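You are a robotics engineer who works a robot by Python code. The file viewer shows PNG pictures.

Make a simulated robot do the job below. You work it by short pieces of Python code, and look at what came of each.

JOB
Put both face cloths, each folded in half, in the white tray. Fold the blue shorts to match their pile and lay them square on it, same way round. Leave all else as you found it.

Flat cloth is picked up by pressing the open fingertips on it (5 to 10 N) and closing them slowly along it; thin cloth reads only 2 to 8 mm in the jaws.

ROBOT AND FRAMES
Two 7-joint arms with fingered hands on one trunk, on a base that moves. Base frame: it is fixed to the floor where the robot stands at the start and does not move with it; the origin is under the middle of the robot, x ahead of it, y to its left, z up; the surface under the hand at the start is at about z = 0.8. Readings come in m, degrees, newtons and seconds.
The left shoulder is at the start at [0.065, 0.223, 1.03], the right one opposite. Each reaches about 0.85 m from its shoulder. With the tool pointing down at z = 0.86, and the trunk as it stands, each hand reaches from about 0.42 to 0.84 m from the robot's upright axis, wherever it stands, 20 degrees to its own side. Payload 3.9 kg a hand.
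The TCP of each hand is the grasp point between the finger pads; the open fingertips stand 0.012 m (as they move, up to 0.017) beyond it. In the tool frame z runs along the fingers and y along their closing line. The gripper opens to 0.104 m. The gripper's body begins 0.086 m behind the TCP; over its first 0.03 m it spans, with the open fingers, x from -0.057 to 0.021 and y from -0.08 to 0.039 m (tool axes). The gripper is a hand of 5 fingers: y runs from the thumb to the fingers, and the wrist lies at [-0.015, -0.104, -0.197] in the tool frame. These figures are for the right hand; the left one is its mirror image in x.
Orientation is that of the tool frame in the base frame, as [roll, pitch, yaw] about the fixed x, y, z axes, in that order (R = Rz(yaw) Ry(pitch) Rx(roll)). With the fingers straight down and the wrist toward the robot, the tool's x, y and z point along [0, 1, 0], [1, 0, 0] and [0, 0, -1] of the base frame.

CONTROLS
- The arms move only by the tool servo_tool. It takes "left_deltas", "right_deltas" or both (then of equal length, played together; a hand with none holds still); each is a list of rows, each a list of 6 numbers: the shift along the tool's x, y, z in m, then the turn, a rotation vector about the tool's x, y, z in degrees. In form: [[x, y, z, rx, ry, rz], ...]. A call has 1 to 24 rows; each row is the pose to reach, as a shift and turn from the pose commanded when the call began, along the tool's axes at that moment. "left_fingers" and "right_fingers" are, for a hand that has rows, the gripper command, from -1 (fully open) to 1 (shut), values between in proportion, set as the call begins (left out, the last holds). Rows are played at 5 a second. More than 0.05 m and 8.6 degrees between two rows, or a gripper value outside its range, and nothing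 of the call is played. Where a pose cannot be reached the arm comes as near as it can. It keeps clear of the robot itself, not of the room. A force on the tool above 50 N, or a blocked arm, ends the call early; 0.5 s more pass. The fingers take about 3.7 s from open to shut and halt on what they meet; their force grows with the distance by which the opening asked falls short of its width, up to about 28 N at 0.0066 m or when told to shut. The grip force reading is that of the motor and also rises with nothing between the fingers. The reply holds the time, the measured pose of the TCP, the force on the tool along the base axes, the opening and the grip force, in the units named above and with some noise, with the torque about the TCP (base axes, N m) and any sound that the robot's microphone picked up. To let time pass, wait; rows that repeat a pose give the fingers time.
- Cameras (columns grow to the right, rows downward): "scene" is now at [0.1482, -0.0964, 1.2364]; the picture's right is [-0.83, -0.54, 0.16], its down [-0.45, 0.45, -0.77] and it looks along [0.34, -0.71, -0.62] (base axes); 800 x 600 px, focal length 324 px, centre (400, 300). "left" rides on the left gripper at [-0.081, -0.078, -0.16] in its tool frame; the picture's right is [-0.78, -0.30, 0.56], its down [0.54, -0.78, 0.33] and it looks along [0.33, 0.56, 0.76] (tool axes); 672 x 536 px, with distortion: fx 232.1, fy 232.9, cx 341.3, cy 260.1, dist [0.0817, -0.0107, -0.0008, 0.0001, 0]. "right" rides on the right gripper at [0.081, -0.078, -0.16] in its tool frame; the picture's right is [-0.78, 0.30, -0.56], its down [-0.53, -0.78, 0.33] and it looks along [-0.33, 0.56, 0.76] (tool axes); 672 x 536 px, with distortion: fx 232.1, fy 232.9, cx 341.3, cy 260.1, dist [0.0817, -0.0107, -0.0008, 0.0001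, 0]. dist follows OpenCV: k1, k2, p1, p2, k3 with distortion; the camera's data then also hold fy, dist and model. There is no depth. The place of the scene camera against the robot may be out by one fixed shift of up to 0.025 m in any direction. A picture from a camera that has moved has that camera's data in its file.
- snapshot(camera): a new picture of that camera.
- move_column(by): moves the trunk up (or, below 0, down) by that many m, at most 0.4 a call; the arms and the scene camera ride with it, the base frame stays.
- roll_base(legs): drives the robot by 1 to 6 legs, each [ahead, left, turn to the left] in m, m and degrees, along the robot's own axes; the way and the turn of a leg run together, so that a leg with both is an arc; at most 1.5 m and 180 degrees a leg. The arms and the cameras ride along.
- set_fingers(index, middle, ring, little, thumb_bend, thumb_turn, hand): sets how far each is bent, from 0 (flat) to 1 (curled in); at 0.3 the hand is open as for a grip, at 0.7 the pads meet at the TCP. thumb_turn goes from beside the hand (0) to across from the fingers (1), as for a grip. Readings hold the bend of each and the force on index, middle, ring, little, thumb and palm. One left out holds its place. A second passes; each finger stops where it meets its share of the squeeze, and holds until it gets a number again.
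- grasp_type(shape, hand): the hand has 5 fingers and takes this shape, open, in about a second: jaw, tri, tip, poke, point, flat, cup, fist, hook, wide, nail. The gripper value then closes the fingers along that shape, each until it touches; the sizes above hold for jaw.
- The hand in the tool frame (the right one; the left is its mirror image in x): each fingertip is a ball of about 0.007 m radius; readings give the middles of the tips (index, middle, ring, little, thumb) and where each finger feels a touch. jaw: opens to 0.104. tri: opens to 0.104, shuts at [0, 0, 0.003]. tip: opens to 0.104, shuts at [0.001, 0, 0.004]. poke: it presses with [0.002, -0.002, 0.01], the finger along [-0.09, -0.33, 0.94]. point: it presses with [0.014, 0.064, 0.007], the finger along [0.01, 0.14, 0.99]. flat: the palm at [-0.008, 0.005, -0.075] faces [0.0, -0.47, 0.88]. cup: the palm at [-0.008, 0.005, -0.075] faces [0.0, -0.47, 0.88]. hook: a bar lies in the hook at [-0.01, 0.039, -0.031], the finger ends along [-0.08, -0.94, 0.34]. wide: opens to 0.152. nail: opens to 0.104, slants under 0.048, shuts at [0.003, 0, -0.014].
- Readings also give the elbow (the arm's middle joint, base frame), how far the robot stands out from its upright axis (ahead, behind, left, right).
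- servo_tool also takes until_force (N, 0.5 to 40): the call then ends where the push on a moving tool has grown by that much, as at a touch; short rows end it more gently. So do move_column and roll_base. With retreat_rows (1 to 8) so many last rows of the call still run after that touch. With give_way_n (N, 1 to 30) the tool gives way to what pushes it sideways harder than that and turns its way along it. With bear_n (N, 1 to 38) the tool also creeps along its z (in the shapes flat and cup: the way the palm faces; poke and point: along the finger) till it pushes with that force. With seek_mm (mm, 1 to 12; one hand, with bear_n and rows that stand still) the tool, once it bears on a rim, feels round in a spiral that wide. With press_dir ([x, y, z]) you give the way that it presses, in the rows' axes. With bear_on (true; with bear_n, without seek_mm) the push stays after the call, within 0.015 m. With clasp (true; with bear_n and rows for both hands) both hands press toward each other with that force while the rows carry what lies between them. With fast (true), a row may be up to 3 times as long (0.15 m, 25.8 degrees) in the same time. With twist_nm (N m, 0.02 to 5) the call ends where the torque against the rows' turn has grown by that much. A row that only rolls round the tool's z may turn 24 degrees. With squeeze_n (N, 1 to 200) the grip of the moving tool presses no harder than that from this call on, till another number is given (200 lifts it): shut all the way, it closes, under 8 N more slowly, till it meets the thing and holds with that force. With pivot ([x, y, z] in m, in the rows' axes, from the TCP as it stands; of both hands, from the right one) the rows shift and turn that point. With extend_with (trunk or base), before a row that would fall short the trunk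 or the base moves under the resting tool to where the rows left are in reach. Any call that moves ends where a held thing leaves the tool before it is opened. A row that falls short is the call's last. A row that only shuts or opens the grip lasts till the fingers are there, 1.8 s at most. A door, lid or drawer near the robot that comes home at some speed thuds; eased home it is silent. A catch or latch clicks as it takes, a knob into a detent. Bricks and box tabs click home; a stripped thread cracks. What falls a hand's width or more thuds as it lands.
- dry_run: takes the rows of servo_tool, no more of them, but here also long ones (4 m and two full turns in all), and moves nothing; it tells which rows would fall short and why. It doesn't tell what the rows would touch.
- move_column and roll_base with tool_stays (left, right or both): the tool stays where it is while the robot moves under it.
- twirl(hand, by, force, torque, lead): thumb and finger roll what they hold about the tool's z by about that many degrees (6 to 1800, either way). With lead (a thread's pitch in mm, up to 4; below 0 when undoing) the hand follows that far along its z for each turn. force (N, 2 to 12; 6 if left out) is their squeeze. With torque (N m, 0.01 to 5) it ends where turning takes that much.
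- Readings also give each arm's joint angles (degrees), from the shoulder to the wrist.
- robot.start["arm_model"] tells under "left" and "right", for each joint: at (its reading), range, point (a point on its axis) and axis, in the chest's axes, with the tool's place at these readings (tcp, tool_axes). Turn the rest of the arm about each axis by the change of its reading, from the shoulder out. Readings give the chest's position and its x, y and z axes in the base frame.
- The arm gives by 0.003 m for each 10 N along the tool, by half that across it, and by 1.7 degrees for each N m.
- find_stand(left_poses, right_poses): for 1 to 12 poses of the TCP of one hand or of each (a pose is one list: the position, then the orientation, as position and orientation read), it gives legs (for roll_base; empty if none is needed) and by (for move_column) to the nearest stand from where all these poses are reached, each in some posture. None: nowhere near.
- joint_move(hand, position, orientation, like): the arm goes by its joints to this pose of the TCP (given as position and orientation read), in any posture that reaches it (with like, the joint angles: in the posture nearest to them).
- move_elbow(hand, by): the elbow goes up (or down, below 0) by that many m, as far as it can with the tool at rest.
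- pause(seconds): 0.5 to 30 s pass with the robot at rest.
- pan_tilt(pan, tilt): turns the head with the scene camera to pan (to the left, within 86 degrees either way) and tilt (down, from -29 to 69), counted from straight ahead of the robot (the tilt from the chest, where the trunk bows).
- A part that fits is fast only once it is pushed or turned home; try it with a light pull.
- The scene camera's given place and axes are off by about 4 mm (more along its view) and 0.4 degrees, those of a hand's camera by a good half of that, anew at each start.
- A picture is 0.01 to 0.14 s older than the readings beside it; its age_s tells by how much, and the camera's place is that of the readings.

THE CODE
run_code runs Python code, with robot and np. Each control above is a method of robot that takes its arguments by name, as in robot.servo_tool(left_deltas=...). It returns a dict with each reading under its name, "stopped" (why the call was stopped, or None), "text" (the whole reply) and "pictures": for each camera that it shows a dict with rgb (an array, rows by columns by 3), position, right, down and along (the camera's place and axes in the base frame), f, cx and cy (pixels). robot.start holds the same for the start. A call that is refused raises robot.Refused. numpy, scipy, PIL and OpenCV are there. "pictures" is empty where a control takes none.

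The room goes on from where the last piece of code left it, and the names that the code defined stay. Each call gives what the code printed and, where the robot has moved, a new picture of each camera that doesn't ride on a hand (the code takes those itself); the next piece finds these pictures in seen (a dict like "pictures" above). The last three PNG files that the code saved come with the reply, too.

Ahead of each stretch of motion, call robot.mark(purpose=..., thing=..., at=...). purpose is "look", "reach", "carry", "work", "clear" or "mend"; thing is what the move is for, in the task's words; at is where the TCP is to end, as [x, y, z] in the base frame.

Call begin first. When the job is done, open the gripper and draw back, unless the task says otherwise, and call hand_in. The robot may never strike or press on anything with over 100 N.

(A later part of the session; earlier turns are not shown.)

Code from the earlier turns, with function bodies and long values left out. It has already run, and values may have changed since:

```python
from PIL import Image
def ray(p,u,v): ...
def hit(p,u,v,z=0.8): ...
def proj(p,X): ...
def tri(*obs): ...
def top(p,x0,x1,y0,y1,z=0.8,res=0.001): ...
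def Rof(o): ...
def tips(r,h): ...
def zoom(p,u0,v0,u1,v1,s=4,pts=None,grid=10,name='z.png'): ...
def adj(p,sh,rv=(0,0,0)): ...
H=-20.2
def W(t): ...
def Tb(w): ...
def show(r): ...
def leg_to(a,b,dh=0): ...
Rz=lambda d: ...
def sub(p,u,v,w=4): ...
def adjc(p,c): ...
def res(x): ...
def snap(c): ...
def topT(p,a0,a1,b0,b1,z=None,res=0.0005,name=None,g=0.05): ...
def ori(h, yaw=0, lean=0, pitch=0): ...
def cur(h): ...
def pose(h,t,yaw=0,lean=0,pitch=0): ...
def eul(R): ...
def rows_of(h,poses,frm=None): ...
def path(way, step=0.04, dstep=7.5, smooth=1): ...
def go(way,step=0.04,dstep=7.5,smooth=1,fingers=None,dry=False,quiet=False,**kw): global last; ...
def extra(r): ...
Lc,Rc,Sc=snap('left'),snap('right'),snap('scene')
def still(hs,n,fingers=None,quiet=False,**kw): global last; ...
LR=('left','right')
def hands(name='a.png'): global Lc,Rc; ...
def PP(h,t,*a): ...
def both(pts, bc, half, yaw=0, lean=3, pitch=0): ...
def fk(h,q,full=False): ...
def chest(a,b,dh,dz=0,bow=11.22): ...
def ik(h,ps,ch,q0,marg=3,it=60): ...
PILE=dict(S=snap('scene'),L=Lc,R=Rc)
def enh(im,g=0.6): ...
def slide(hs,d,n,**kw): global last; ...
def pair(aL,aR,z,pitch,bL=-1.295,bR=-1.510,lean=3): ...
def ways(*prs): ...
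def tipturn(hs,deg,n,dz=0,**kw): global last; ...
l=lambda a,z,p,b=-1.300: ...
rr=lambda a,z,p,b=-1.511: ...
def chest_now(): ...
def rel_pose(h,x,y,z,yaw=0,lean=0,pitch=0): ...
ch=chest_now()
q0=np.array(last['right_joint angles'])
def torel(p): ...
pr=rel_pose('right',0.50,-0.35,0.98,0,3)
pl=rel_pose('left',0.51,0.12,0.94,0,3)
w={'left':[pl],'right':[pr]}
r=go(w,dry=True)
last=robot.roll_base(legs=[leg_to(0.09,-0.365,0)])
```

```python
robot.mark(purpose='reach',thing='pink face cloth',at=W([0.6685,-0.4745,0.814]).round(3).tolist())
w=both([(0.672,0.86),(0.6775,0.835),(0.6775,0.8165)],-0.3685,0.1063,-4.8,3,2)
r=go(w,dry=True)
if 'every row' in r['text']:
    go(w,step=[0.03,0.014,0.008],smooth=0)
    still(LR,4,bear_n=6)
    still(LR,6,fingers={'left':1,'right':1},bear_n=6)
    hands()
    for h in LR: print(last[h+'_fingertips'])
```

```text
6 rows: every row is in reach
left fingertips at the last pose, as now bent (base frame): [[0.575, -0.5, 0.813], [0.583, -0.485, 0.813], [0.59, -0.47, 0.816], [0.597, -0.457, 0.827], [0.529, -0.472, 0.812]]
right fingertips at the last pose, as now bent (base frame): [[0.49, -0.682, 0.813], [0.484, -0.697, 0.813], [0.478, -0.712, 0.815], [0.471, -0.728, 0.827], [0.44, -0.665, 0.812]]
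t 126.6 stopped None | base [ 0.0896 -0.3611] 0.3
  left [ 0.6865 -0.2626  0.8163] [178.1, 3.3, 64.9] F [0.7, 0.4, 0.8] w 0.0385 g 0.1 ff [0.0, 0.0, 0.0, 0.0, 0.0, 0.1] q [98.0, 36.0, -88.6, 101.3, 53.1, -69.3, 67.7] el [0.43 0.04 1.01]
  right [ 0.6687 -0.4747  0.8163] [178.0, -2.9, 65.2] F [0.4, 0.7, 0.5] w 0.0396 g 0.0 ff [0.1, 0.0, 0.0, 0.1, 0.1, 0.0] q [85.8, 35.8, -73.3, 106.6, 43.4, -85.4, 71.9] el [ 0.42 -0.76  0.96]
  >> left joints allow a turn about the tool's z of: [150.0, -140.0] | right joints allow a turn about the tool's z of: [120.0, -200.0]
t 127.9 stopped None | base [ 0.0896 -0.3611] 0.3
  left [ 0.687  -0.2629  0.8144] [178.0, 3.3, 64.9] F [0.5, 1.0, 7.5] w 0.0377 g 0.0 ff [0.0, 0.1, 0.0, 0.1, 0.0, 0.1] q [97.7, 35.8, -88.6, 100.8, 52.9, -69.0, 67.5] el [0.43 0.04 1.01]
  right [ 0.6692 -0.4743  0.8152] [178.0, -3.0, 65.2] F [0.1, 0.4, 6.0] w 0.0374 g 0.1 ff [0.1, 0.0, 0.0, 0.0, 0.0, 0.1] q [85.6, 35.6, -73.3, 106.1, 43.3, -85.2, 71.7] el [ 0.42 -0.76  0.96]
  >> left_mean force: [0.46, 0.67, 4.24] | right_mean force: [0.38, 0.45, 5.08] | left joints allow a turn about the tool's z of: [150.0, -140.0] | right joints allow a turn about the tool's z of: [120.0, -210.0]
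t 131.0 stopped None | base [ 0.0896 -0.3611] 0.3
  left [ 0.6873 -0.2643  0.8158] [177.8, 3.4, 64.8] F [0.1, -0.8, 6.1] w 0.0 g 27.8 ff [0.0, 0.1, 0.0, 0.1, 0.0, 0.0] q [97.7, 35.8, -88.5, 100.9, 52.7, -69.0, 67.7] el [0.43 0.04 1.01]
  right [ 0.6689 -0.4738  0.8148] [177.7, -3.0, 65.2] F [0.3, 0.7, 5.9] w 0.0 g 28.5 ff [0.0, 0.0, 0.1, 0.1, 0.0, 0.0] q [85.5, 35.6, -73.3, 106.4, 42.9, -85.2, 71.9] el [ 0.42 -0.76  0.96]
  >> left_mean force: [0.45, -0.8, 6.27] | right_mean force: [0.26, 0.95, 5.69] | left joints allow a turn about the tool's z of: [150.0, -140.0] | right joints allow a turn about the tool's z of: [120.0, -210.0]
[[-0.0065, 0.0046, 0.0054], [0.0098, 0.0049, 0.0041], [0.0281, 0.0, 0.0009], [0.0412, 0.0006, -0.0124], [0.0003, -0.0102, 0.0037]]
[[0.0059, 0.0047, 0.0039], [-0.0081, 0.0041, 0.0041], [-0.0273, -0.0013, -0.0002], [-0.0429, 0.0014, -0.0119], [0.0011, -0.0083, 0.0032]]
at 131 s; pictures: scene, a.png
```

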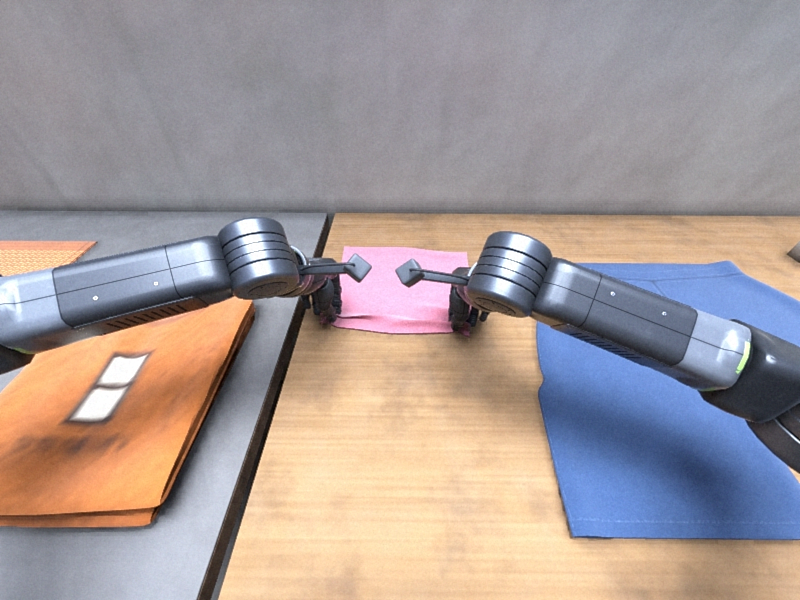

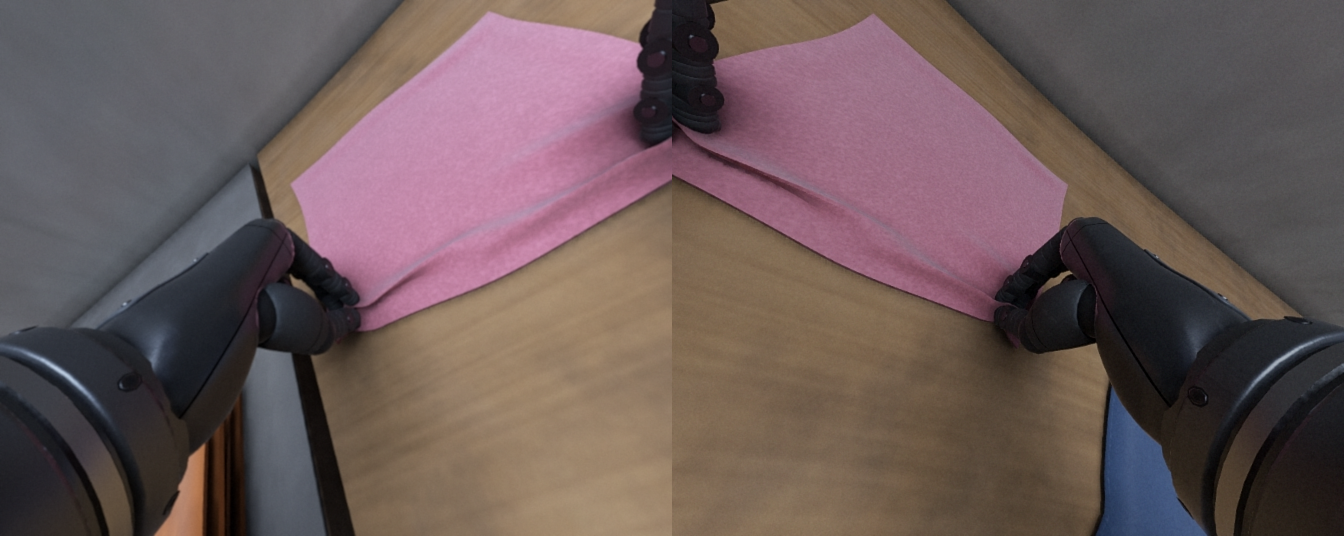

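```python
robot.mark(purpose='carry',thing='pink face cloth',at=W([0.715,-0.4745,1.10]).round(3).tolist())
w1=both([(0.682,0.845),(0.70,0.95)],-0.3685,0.1058,-4.8,3,1); w2=both([(0.715,1.10)],-0.3685,0.1058,-0.4,3,0)
w={h:w1[h]+w2[h] for h in LR}
r=go(w,dry=True)
if 'every row' in r['text']:
    go(w,step=[0.012,0.025,0.022]); hands()
```

```text
8 rows: every row is in reach
left fingertips at the last pose, as now bent (base frame): [[0.583, -0.502, 1.091], [0.589, -0.487, 1.092], [0.59, -0.468, 1.094], [0.596, -0.455, 1.106], [0.571, -0.491, 1.092]]
right fingertips at the last pose, as now bent (base frame): [[0.513, -0.688, 1.093], [0.509, -0.701, 1.092], [0.497, -0.717, 1.095], [0.494, -0.734, 1.106], [0.5, -0.688, 1.094]]
t 134.3 stopped None | base [ 0.0896 -0.3611] 0.3
  left [ 0.715  -0.2637  1.0965] [180.0, 2.4, 69.6] F [0.4, -1.0, 0.4] w 0.0 g 28.0 ff [0.0, 0.0, 0.0, 0.1, 0.1, 0.0] q [124.6, 22.2, -77.1, 71.2, 76.8, -91.3, 48.3] el [ 0.44 -0.03  1.15]
  right [ 0.7154 -0.4743  1.0967] [-179.7, -3.0, 69.5] F [0.0, 1.4, 0.2] w 0.0 g 28.2 ff [0.1, 0.0, 0.1, 0.0, 0.0, 0.0] q [116.1, 21.6, -61.6, 72.1, 65.4, -99.8, 45.2] el [ 0.45 -0.69  1.12]
  >> left joints allow a turn about the tool's z of: [80.0, -70.0] | right joints allow a turn about the tool's z of: [80.0, -90.0]
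at 134 s; pictures: scene, a.png
```

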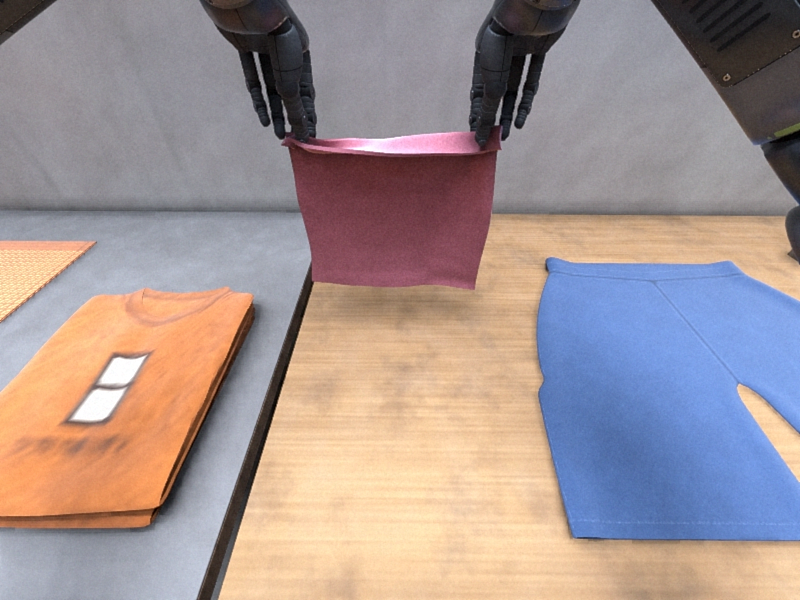

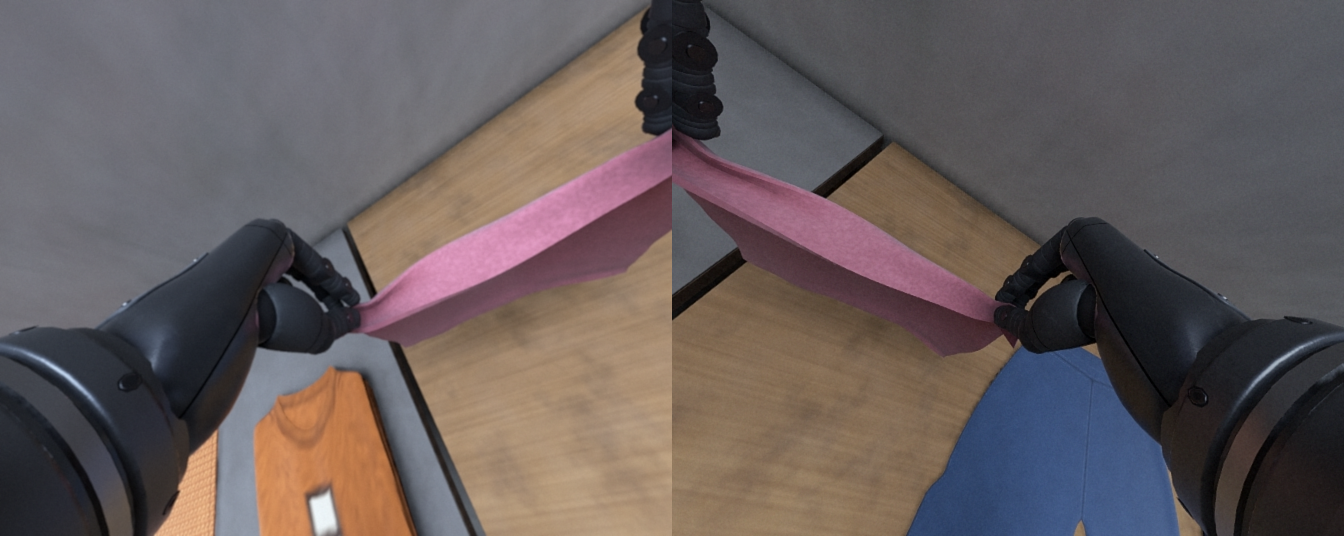

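```python
SHORTS0=dict(S=snap('scene'))
robot.mark(purpose='carry',thing='pink face cloth',at=W([0.725,-1.508,1.10]).round(3).tolist())
last=robot.roll_base(legs=[leg_to(0.10,-1.395,0)]); show(last); extra(last)
hands(); Sc=snap('scene'); PILE['S3']=Sc
zoom(Sc,260,110,540,380,4,name='b.png')
```

```text
t 142.5 stopped None | base [ 0.1026 -1.3814] 0.4
  left [ 0.7296 -1.2775  1.096 ] [-179.9, 2.6, 69.9] F [-0.1, -0.5, 0.4] w 0.0 g 27.9 ff [0.0, 0.1, 0.0, 0.0, 0.1, 0.0] q [124.5, 22.2, -76.9, 71.0, 76.8, -91.2, 48.2] el [ 0.45 -1.05  1.15]
  right [ 0.7304 -1.4882  1.0965] [-179.8, -3.0, 69.8] F [0.6, 1.0, 0.0] w 0.0 g 28.4 ff [0.0, 0.0, 0.0, 0.0, 0.0, 0.0] q [116.1, 21.7, -61.5, 72.4, 65.3, -99.8, 45.3] el [ 0.47 -1.71  1.12]
at 143 s; pictures: scene, a.png, b.png
```

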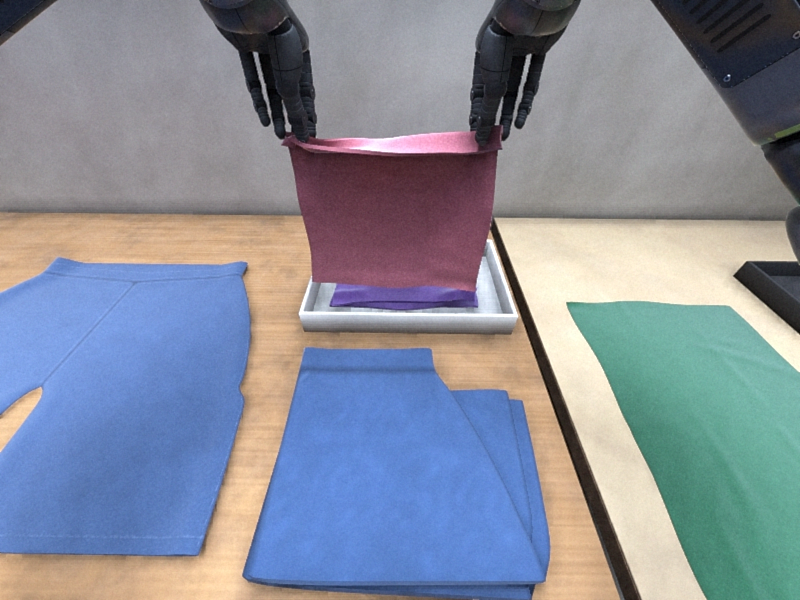

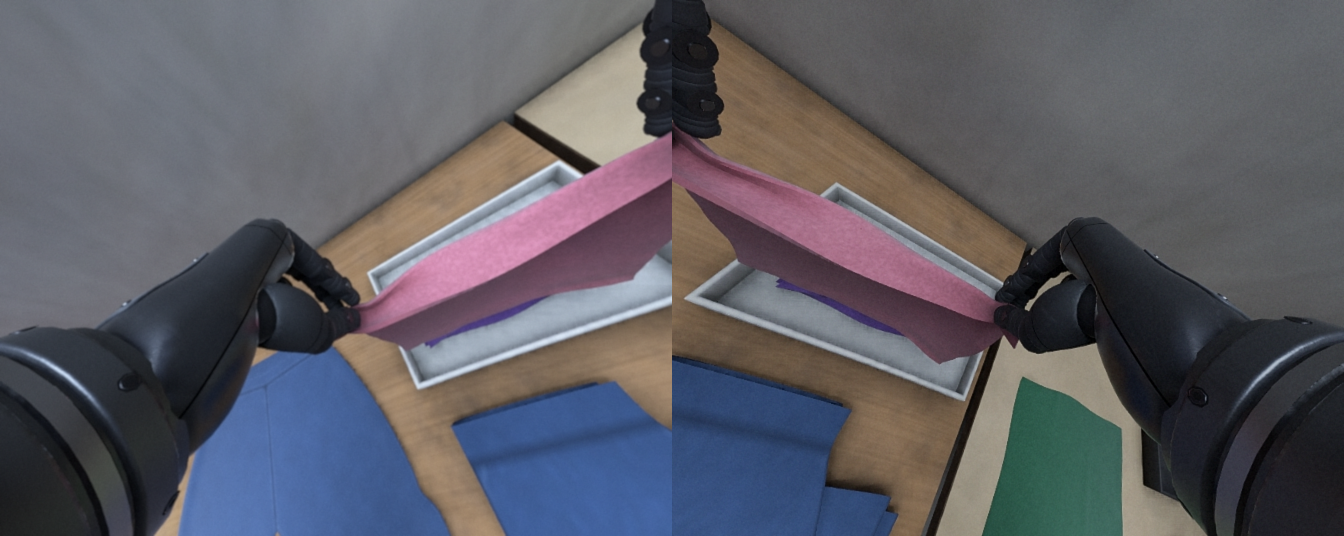

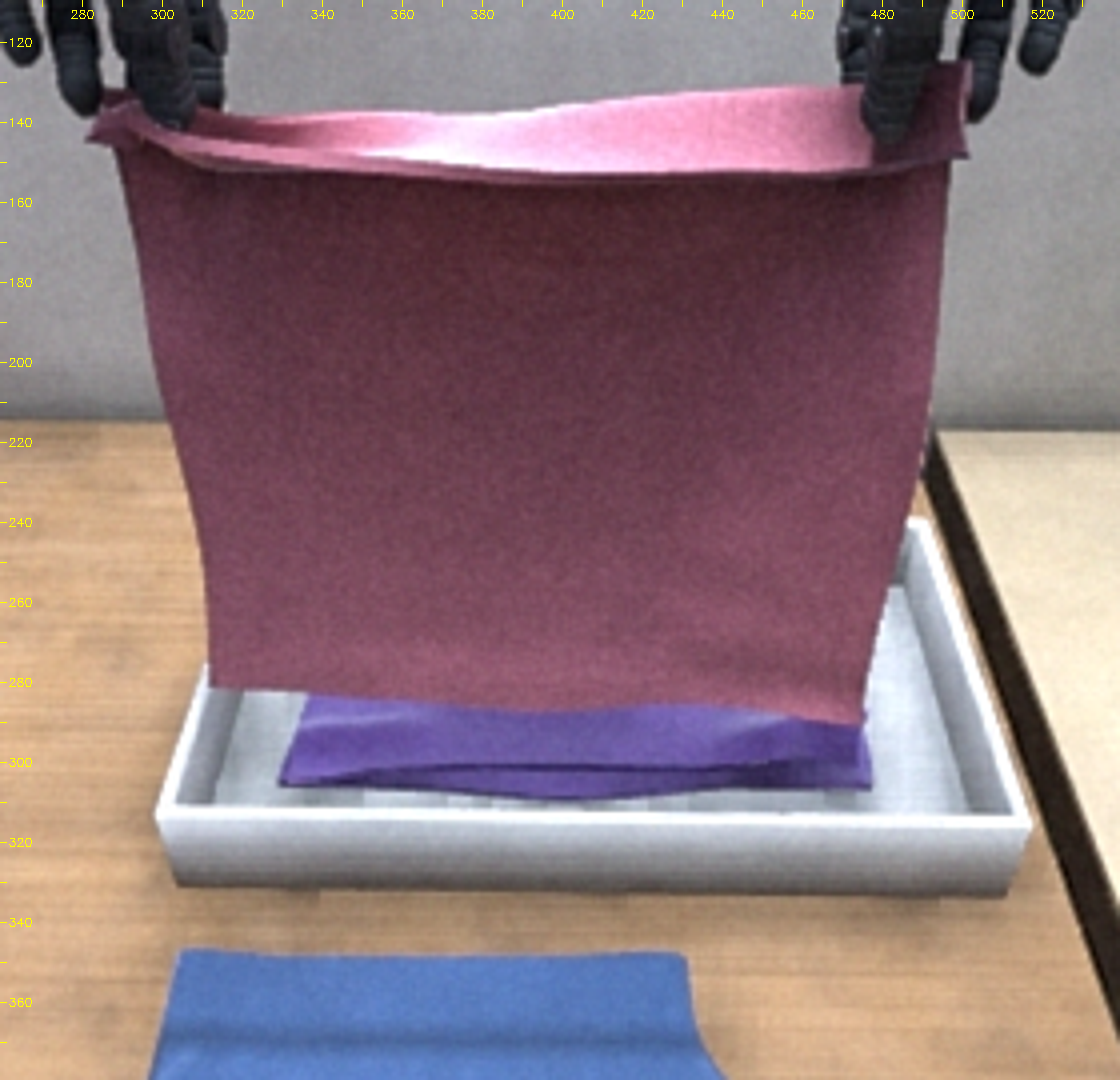

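```python
for n,o in [('pink BL',[(Sc,311.5,281.3),(Lc,410,350),(Rc,737-672,259)]),('pink BR',[(Sc,475,290.7),(Lc,633,281),(Rc,941-672,363)]),
            ('tray NL',[(Sc,298.3,313),(Lc,419,390),(Rc,684-672,298)]),('tray NR',[(Sc,517,315.5),(Rc,965-672,401)]),('purple NL',[(Sc,329,306),(Lc,429,347),(Rc,776-672,286)])]:
    X,e=tri(*[(p,*sub(p,u,v)) for p,u,v in o]); print(n,Tb(X).round(4),e)
```

```text
pink BL [ 0.7172 -1.2487  0.8744] [0.002, 0.0055, 0.0067]
pink BR [ 0.6955 -1.5097  0.8748] [0.004, 0.0021, 0.0031]
tray NL [ 0.6686 -1.2315  0.8474] [0.0014, 0.0014, 0.0025]
tray NR [ 0.6645 -1.577   0.8483] [0.0002, 0.0002]
purple NL [ 0.7171 -1.2709  0.8158] [0.0017, 0.0036, 0.002]
at 143 s; pictures: none, as the robot has not moved
```

```python
BC=-1.4025
w=both([(0.729,1.075),(0.730,1.043),(0.757,1.017),(0.80,0.971),(0.845,0.924)],BC,0.1056,-0.6,3,0)
r=go(w,dry=True)
if 'every row' in r['text']:
    robot.mark(purpose='work',thing='pink face cloth',at=W([0.845,-1.508,0.924]).round(3).tolist())
    go(w,step=[0.012,0.012,0.012,0.014,0.013]); hands(); Sc=snap('scene')
    zoom(Sc,280,180,540,350,6,name='c.png')
    Image.fromarray(np.hstack([enh(topT(p,0.66,0.89,-1.58,-1.23,z=0.82,res=0.00055,g=0.025)) for p in (Sc,Lc,Rc)])).save('b.png')
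```

```text
6 rows: every row is in reach
left fingertips at the last pose, as now bent (base frame): [[0.348, -1.518, 0.92], [0.353, -1.502, 0.92], [0.356, -1.484, 0.922], [0.362, -1.47, 0.934], [0.336, -1.506, 0.92]]
right fingertips at the last pose, as now bent (base frame): [[0.277, -1.703, 0.921], [0.272, -1.716, 0.92], [0.26, -1.732, 0.923], [0.256, -1.748, 0.934], [0.263, -1.703, 0.921]]
t 147.7 stopped None | base [ 0.1026 -1.3814] 0.4
  left [ 0.8466 -1.2979  0.9241] [-179.8, 3.2, 69.4] F [0.3, -0.3, 0.4] w 0.0 g 27.8 ff [0.0, 0.1, 0.0, 0.0, 0.1, 0.0] q [107.7, 11.4, -81.8, 48.5, 68.2, -69.7, 39.3] el [ 0.49 -1.11  1.07]
  right [ 0.844  -1.5086  0.9245] [-179.8, -3.0, 69.4] F [0.0, 0.5, 0.2] w 0.0 g 27.9 ff [0.0, 0.1, 0.0, 0.1, 0.0, 0.0] q [101.0, 17.9, -66.7, 55.0, 56.8, -76.5, 35.8] el [ 0.49 -1.68  1.03]
  >> left joints allow a turn about the tool's z of: [50.0, -40.0] | right joints allow a turn about the tool's z of: [50.0, -50.0]
at 148 s; pictures: scene, a.png, c.png, b.png
```

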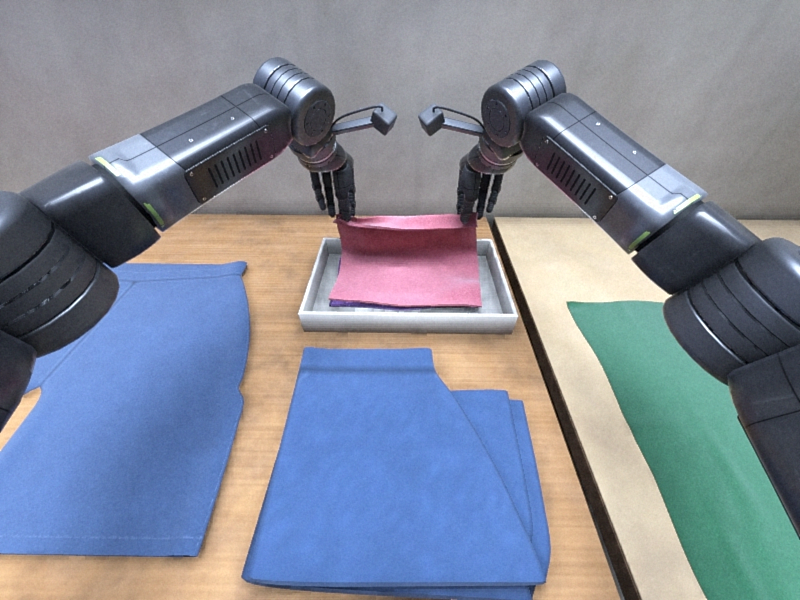

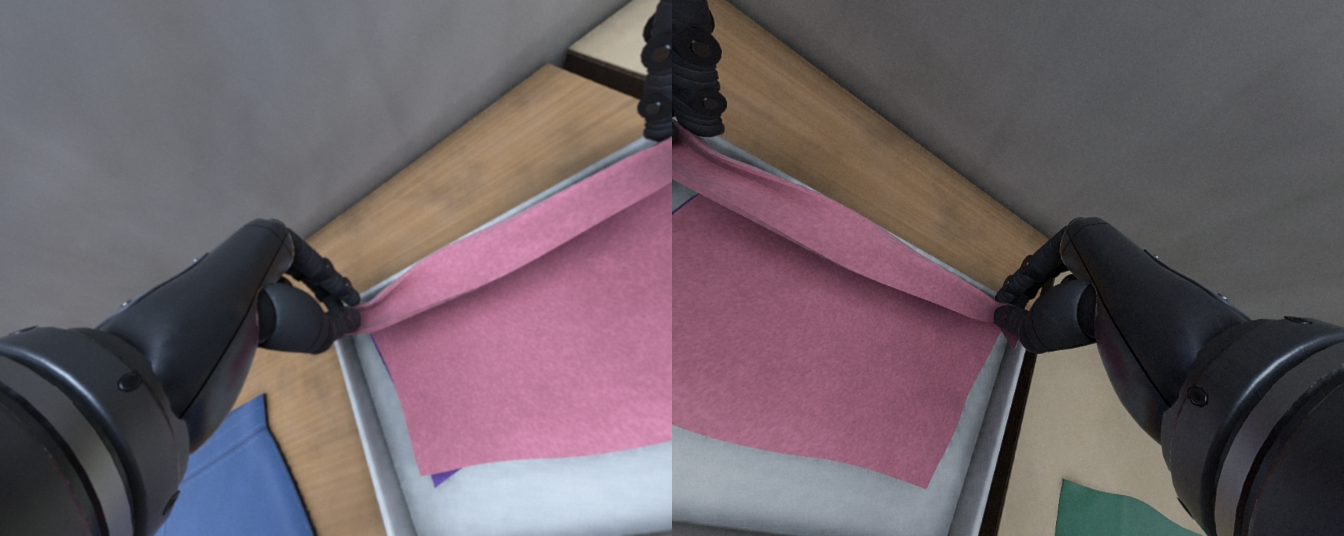

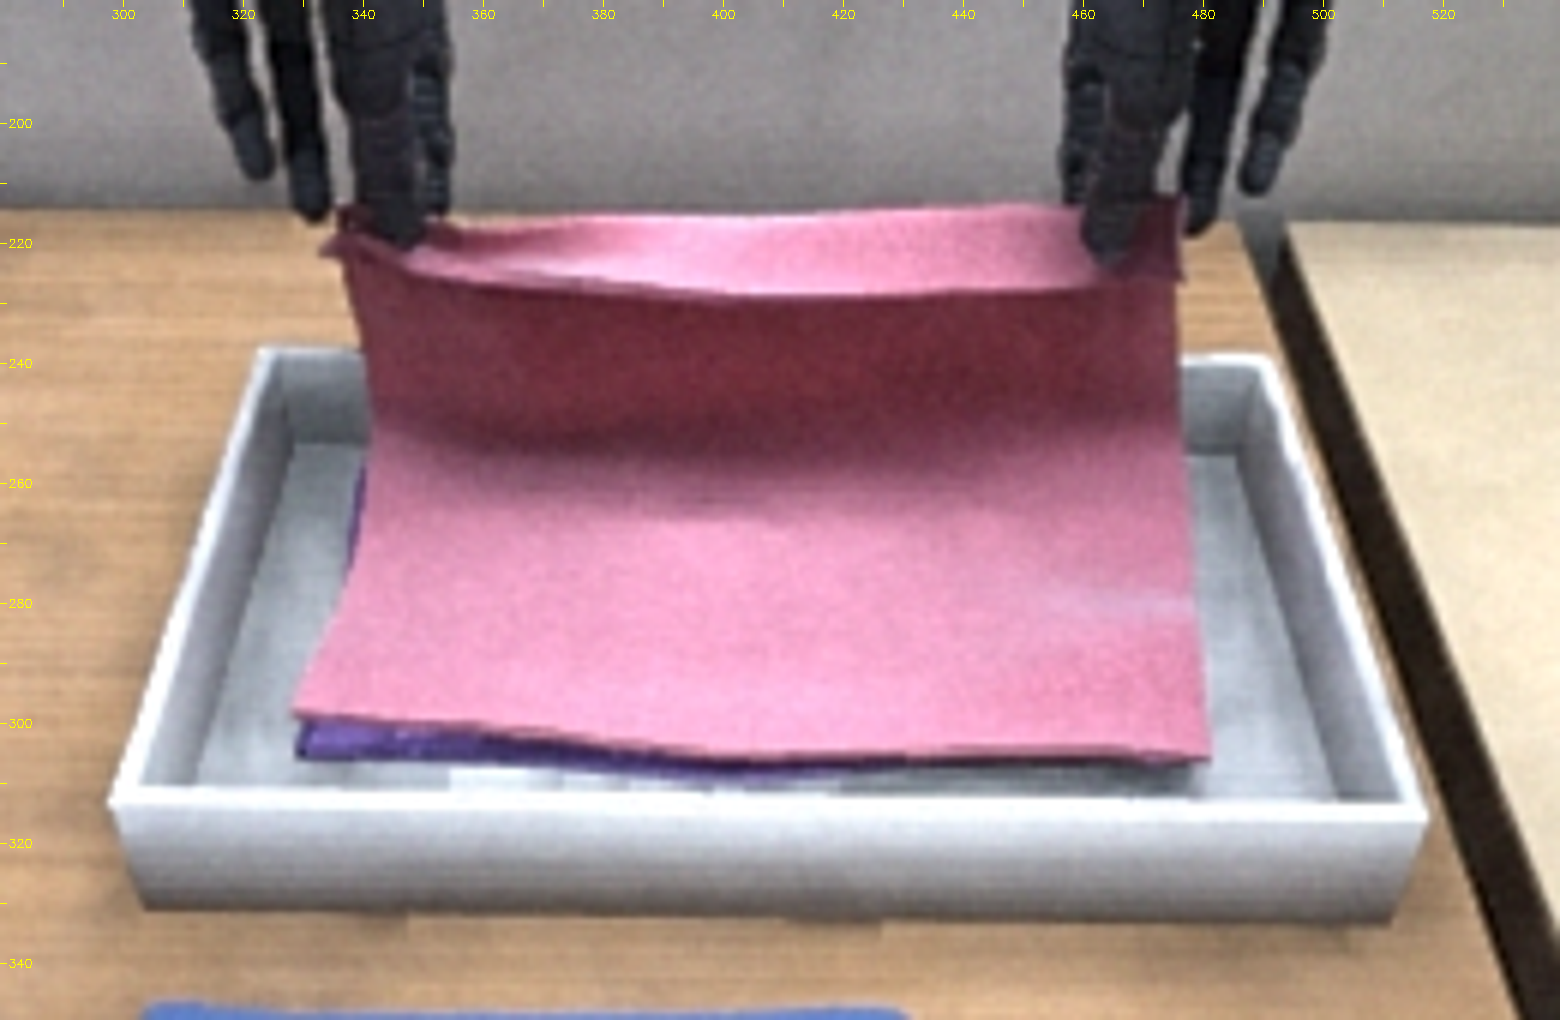

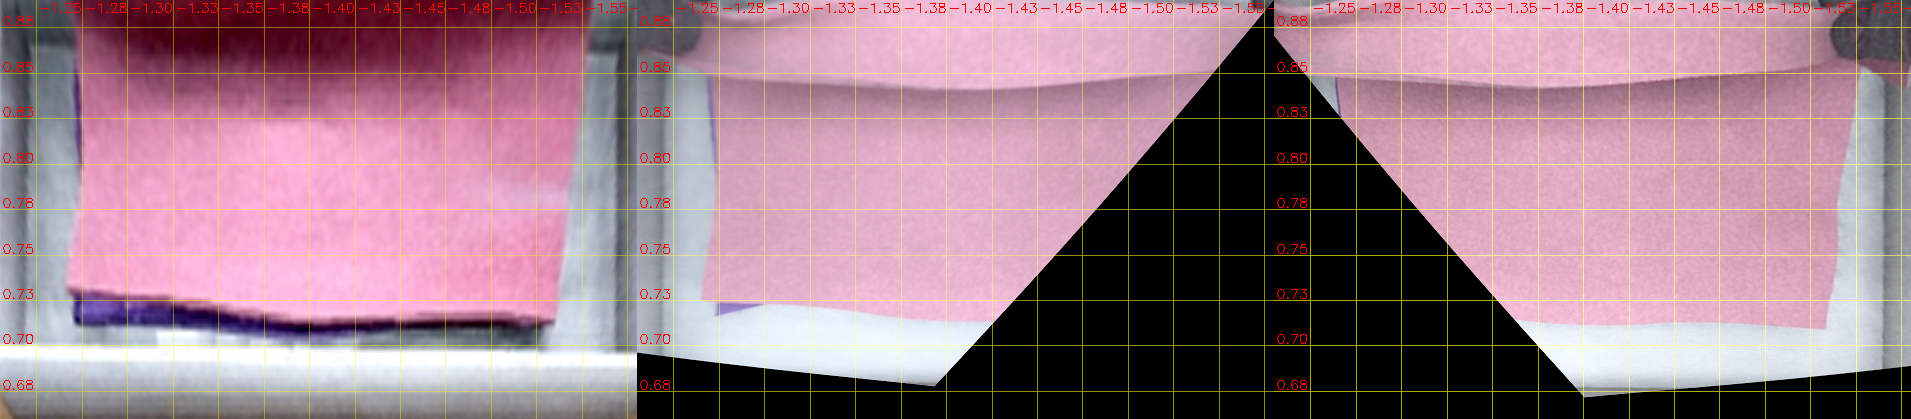

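```python
def pr2(aL,aR,z,p,bc=-1.4005,half=0.1056,yaw=-2): return pose('left',[aL,bc+half,z],yaw,3,p),pose('right',[aR,bc-half,z],yaw,3,p)
w=ways(pr2(0.857,0.848,0.916,0,-1.4025),pr2(0.835,0.825,0.897,0,-1.402),pr2(0.805,0.793,0.869,2),pr2(0.782,0.769,0.851,4),pr2(0.769,0.756,0.842,5))
robot.mark(purpose='work',thing='pink face cloth',at=W([0.754,-1.506,0.84]).round(3).tolist())
go(w,step=[0.008,0.011,0.012,0.011,0.007]); hands(); Sc=snap('scene')
Image.fromarray(np.hstack([enh(topT(p,0.66,0.89,-1.58,-1.23,z=0.823,res=0.00055,g=0.025)) for p in (Sc,Lc,Rc)])).save('b.png')
```

```text
t 150.7 stopped None | base [ 0.1026 -1.3814] 0.4
  left [ 0.7686 -1.2945  0.8422] [174.7, 3.0, 67.5] F [0.1, -1.7, 0.7] w 0.0 g 27.6 ff [0.0, 0.1, 0.0, 0.0, 0.1, 0.0] q [99.6, 27.5, -87.1, 85.6, 52.9, -67.0, 63.1] el [ 0.46 -1.02  1.02]
  right [ 0.7563 -1.5062  0.8416] [174.9, -3.0, 67.8] F [1.1, 1.9, 0.8] w 0.0 g 28.1 ff [0.1, 0.0, 0.0, 0.0, 0.1, 0.0] q [87.9, 32.9, -70.3, 92.1, 44.3, -77.6, 59.8] el [ 0.45 -1.76  0.97]
  >> left joints allow a turn about the tool's z of: [100.0, -100.0] | right joints allow a turn about the tool's z of: [110.0, -120.0]
at 151 s; pictures: scene, a.png, b.png
```

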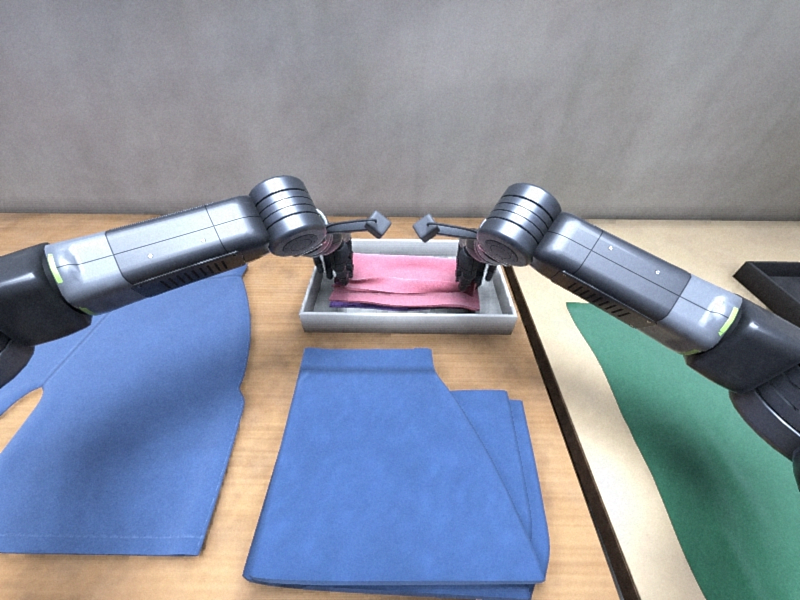

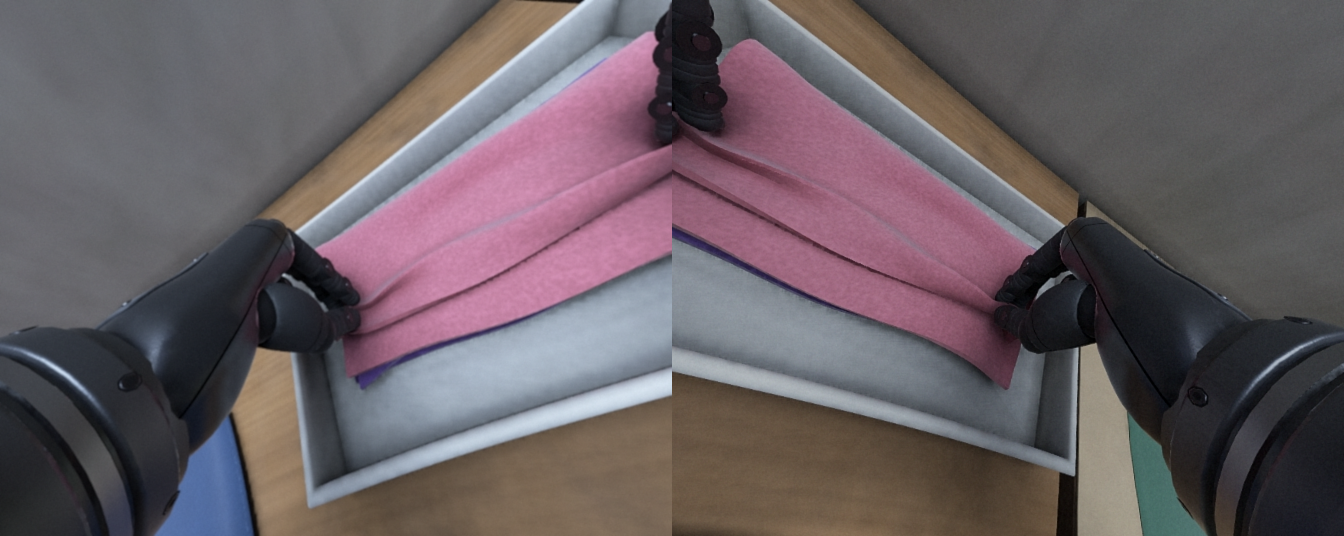

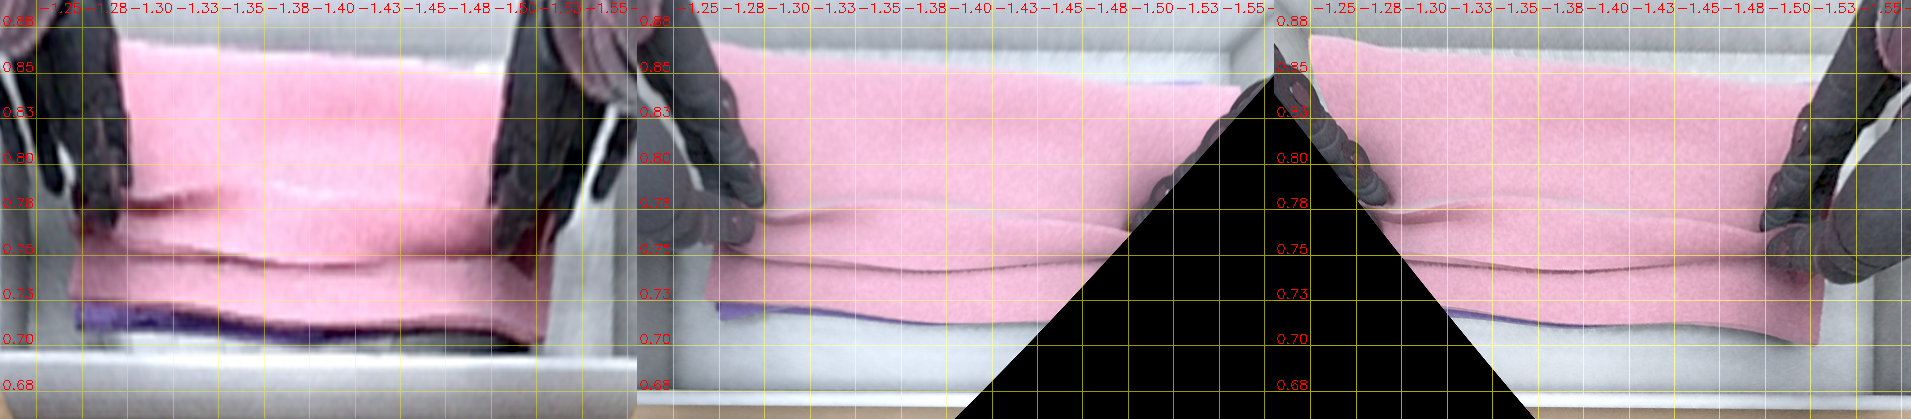

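```python
go(ways(pr2(0.768,0.752,0.853,3)),step=0.006,smooth=0,quiet=True)
robot.mark(purpose='clear',thing='pink face cloth',at=W([0.74,-1.515,0.90]).round(3).tolist())
still(LR,2,fingers={'left':0.1,'right':0.1})
go(ways(pr2(0.766,0.750,0.875,2),pr2(0.75,0.735,0.905,0,half=0.115)),step=[0.011,0.018],smooth=0)
hands(); Sc=snap('scene')
Image.fromarray(np.hstack([enh(topT(p,0.66,0.89,-1.58,-1.23,z=0.823,res=0.00055,g=0.025)) for p in (Sc,Lc,Rc)])).save('b.png')
zoom(Sc,290,220,530,340,7,name='c.png')
```

```text
t 153.2 stopped None | base [ 0.1026 -1.3813] 0.4
  left [ 0.7679 -1.2948  0.8525] [176.9, 2.6, 67.7] F [0.5, 0.6, 0.0] w 0.047 g 0.0 ff [0.0, 0.0, 0.0, 0.0, 0.1, 0.0] q [101.7, 26.6, -87.5, 83.6, 57.1, -68.3, 61.0] el [ 0.47 -1.03  1.03]
  right [ 0.752  -1.5066  0.8522] [176.8, -2.9, 68.1] F [0.1, 0.1, 0.1] w 0.0466 g 0.1 ff [0.0, 0.0, 0.0, 0.1, 0.1, 0.0] q [89.2, 32.6, -69.4, 91.5, 47.3, -79.6, 58.0] el [ 0.45 -1.76  0.97]
  >> left_mean force: [0.36, 0.07, 0.23] | right_mean force: [0.33, 0.65, -0.02] | left joints allow a turn about the tool's z of: [100.0, -90.0] | right joints allow a turn about the tool's z of: [110.0, -110.0]
t 154.7 stopped None | base [ 0.1026 -1.3813] 0.4
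  left [ 0.7504 -1.2849  0.9055] [-179.8, 3.2, 67.8] F [0.7, -0.2, 0.6] w 0.047 g 0.2 ff [0.1, 0.1, 0.1, 0.0, 0.1, 0.0] q [106.3, 28.1, -83.5, 84.5, 64.9, -75.2, 57.0] el [ 0.46 -1.02  1.05]
  right [ 0.7348 -1.5153  0.9057] [179.8, -3.2, 67.9] F [0.2, 0.5, 0.1] w 0.047 g 0.0 ff [0.0, 0.0, 0.0, 0.0, 0.0, 0.0] q [95.2, 33.7, -67.1, 92.3, 55.4, -86.3, 55.9] el [ 0.45 -1.77  1.  ]
  >> left joints allow a turn about the tool's z of: [100.0, -100.0] | right joints allow a turn about the tool's z of: [110.0, -120.0]
at 155 s; pictures: scene, a.png, b.png, c.png
```

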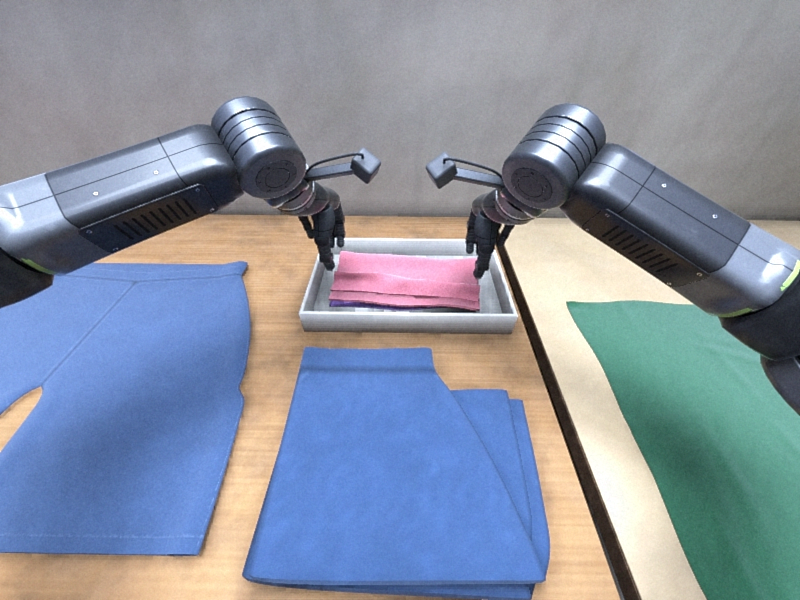

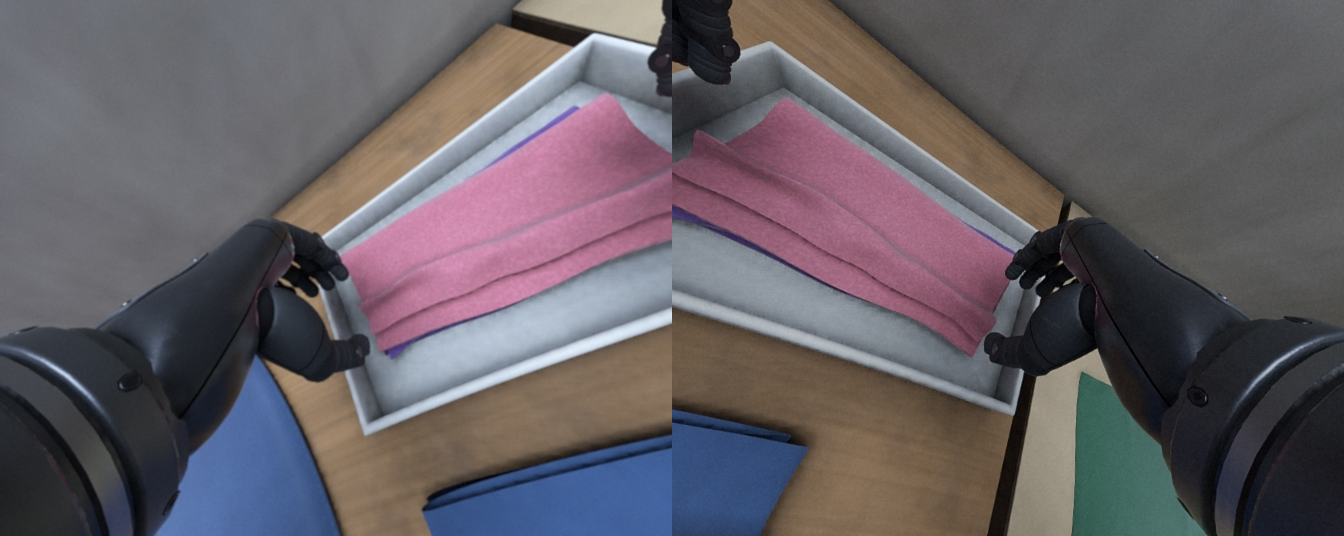

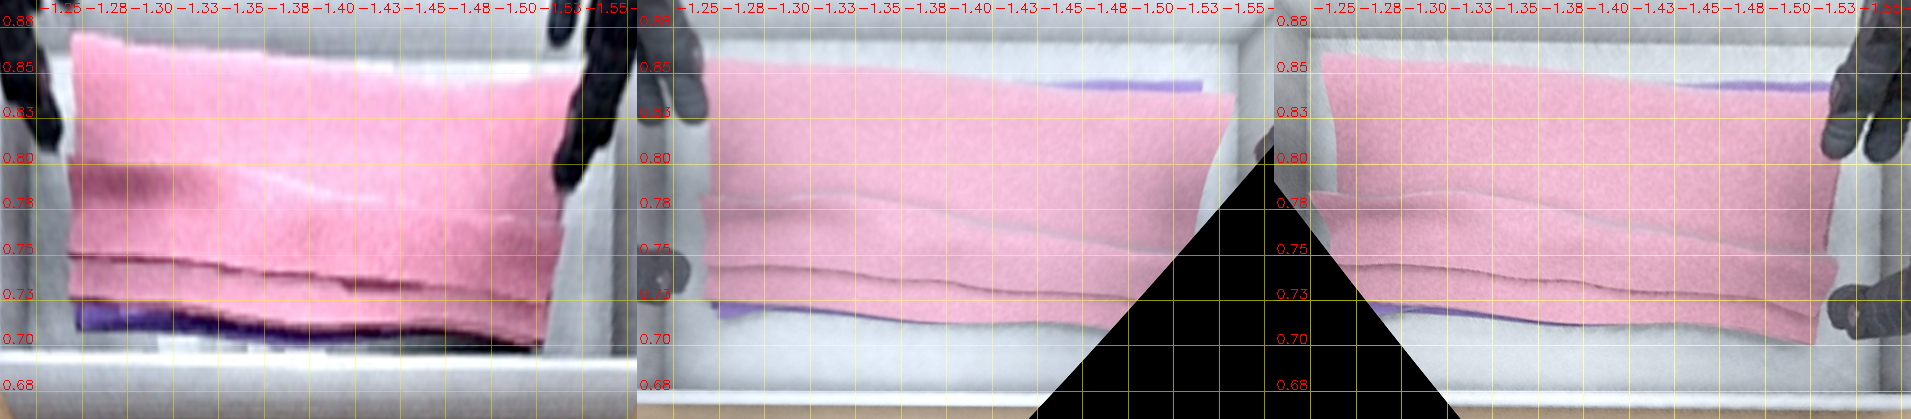

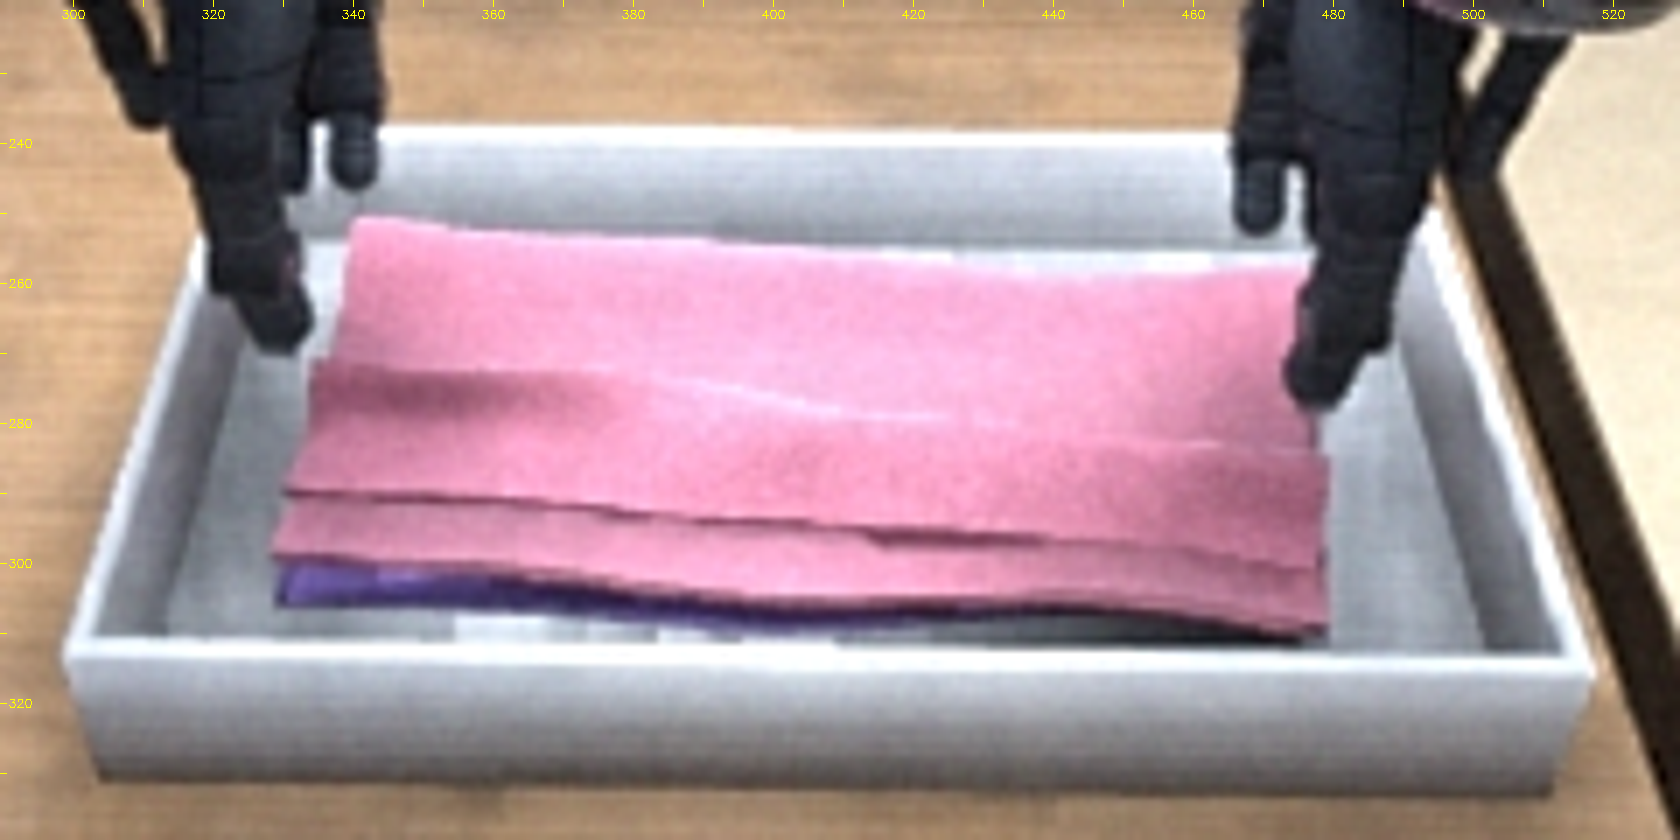

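```python
def pr3(aL,zL,aR,zR,p=8,lean=4): return pose('left',[aL,-1.298,zL],-3,lean,p),pose('right',[aR,-1.503,zR],-3,lean,p)
w=ways(pr3(0.797,0.872,0.772,0.874),pr3(0.794,0.858,0.769,0.860),pr3(0.782,0.844,0.758,0.845),pr3(0.762,0.840,0.741,0.841),pr3(0.757,0.86,0.738,0.86),pr3(0.75,0.895,0.735,0.895,4))
r=go(w,dry=True)
if 'every row' in r['text']:
    robot.mark(purpose='work',thing='pink face cloth',at=W([0.741,-1.503,0.841]).round(3).tolist())
    go(w,step=[0.017,0.009,0.006,0.005,0.01,0.018],smooth=0)
    hands(); Sc=snap('scene')
    Image.fromarray(np.hstack([enh(topT(p,0.66,0.89,-1.58,-1.23,z=0.823,res=0.00055,g=0.025)) for p in (Sc,Lc,Rc)])).save('b.png')
    zoom(Sc,290,220,530,340,7,name='c.png')
```

```text
5 rows: every row is in reach
left fingertips at the last pose, as now bent (base frame): [[0.282, -1.495, 0.893], [0.287, -1.479, 0.892], [0.295, -1.465, 0.894], [0.302, -1.45, 0.906], [0.227, -1.465, 0.889]]
right fingertips at the last pose, as now bent (base frame): [[0.201, -1.67, 0.893], [0.195, -1.686, 0.892], [0.188, -1.702, 0.895], [0.183, -1.717, 0.906], [0.142, -1.651, 0.89]]
t 158.6 stopped None | base [ 0.1026 -1.3813] 0.4
  left [ 0.7496 -1.2979  0.8945] [176.0, 4.1, 66.5] F [1.0, 0.1, 0.0] w 0.047 g 0.0 ff [0.0, 0.0, 0.0, 0.0, 0.0, 0.1] q [104.6, 28.8, -84.5, 88.7, 59.5, -71.8, 61.3] el [ 0.46 -1.01  1.05]
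  right [ 0.7346 -1.5028  0.8943] [176.2, -3.9, 67.0] F [-0.1, 0.0, 0.1] w 0.0466 g 0.0 ff [0.0, 0.0, 0.0, 0.1, 0.1, 0.0] q [92.8, 33.4, -67.7, 95.8, 49.9, -84.9, 60.8] el [ 0.45 -1.77  0.99]
  >> left joints allow a turn about the tool's z of: [110.0, -110.0] | right joints allow a turn about the tool's z of: [120.0, -130.0]
at 159 s; pictures: scene, a.png, b.png, c.png
```

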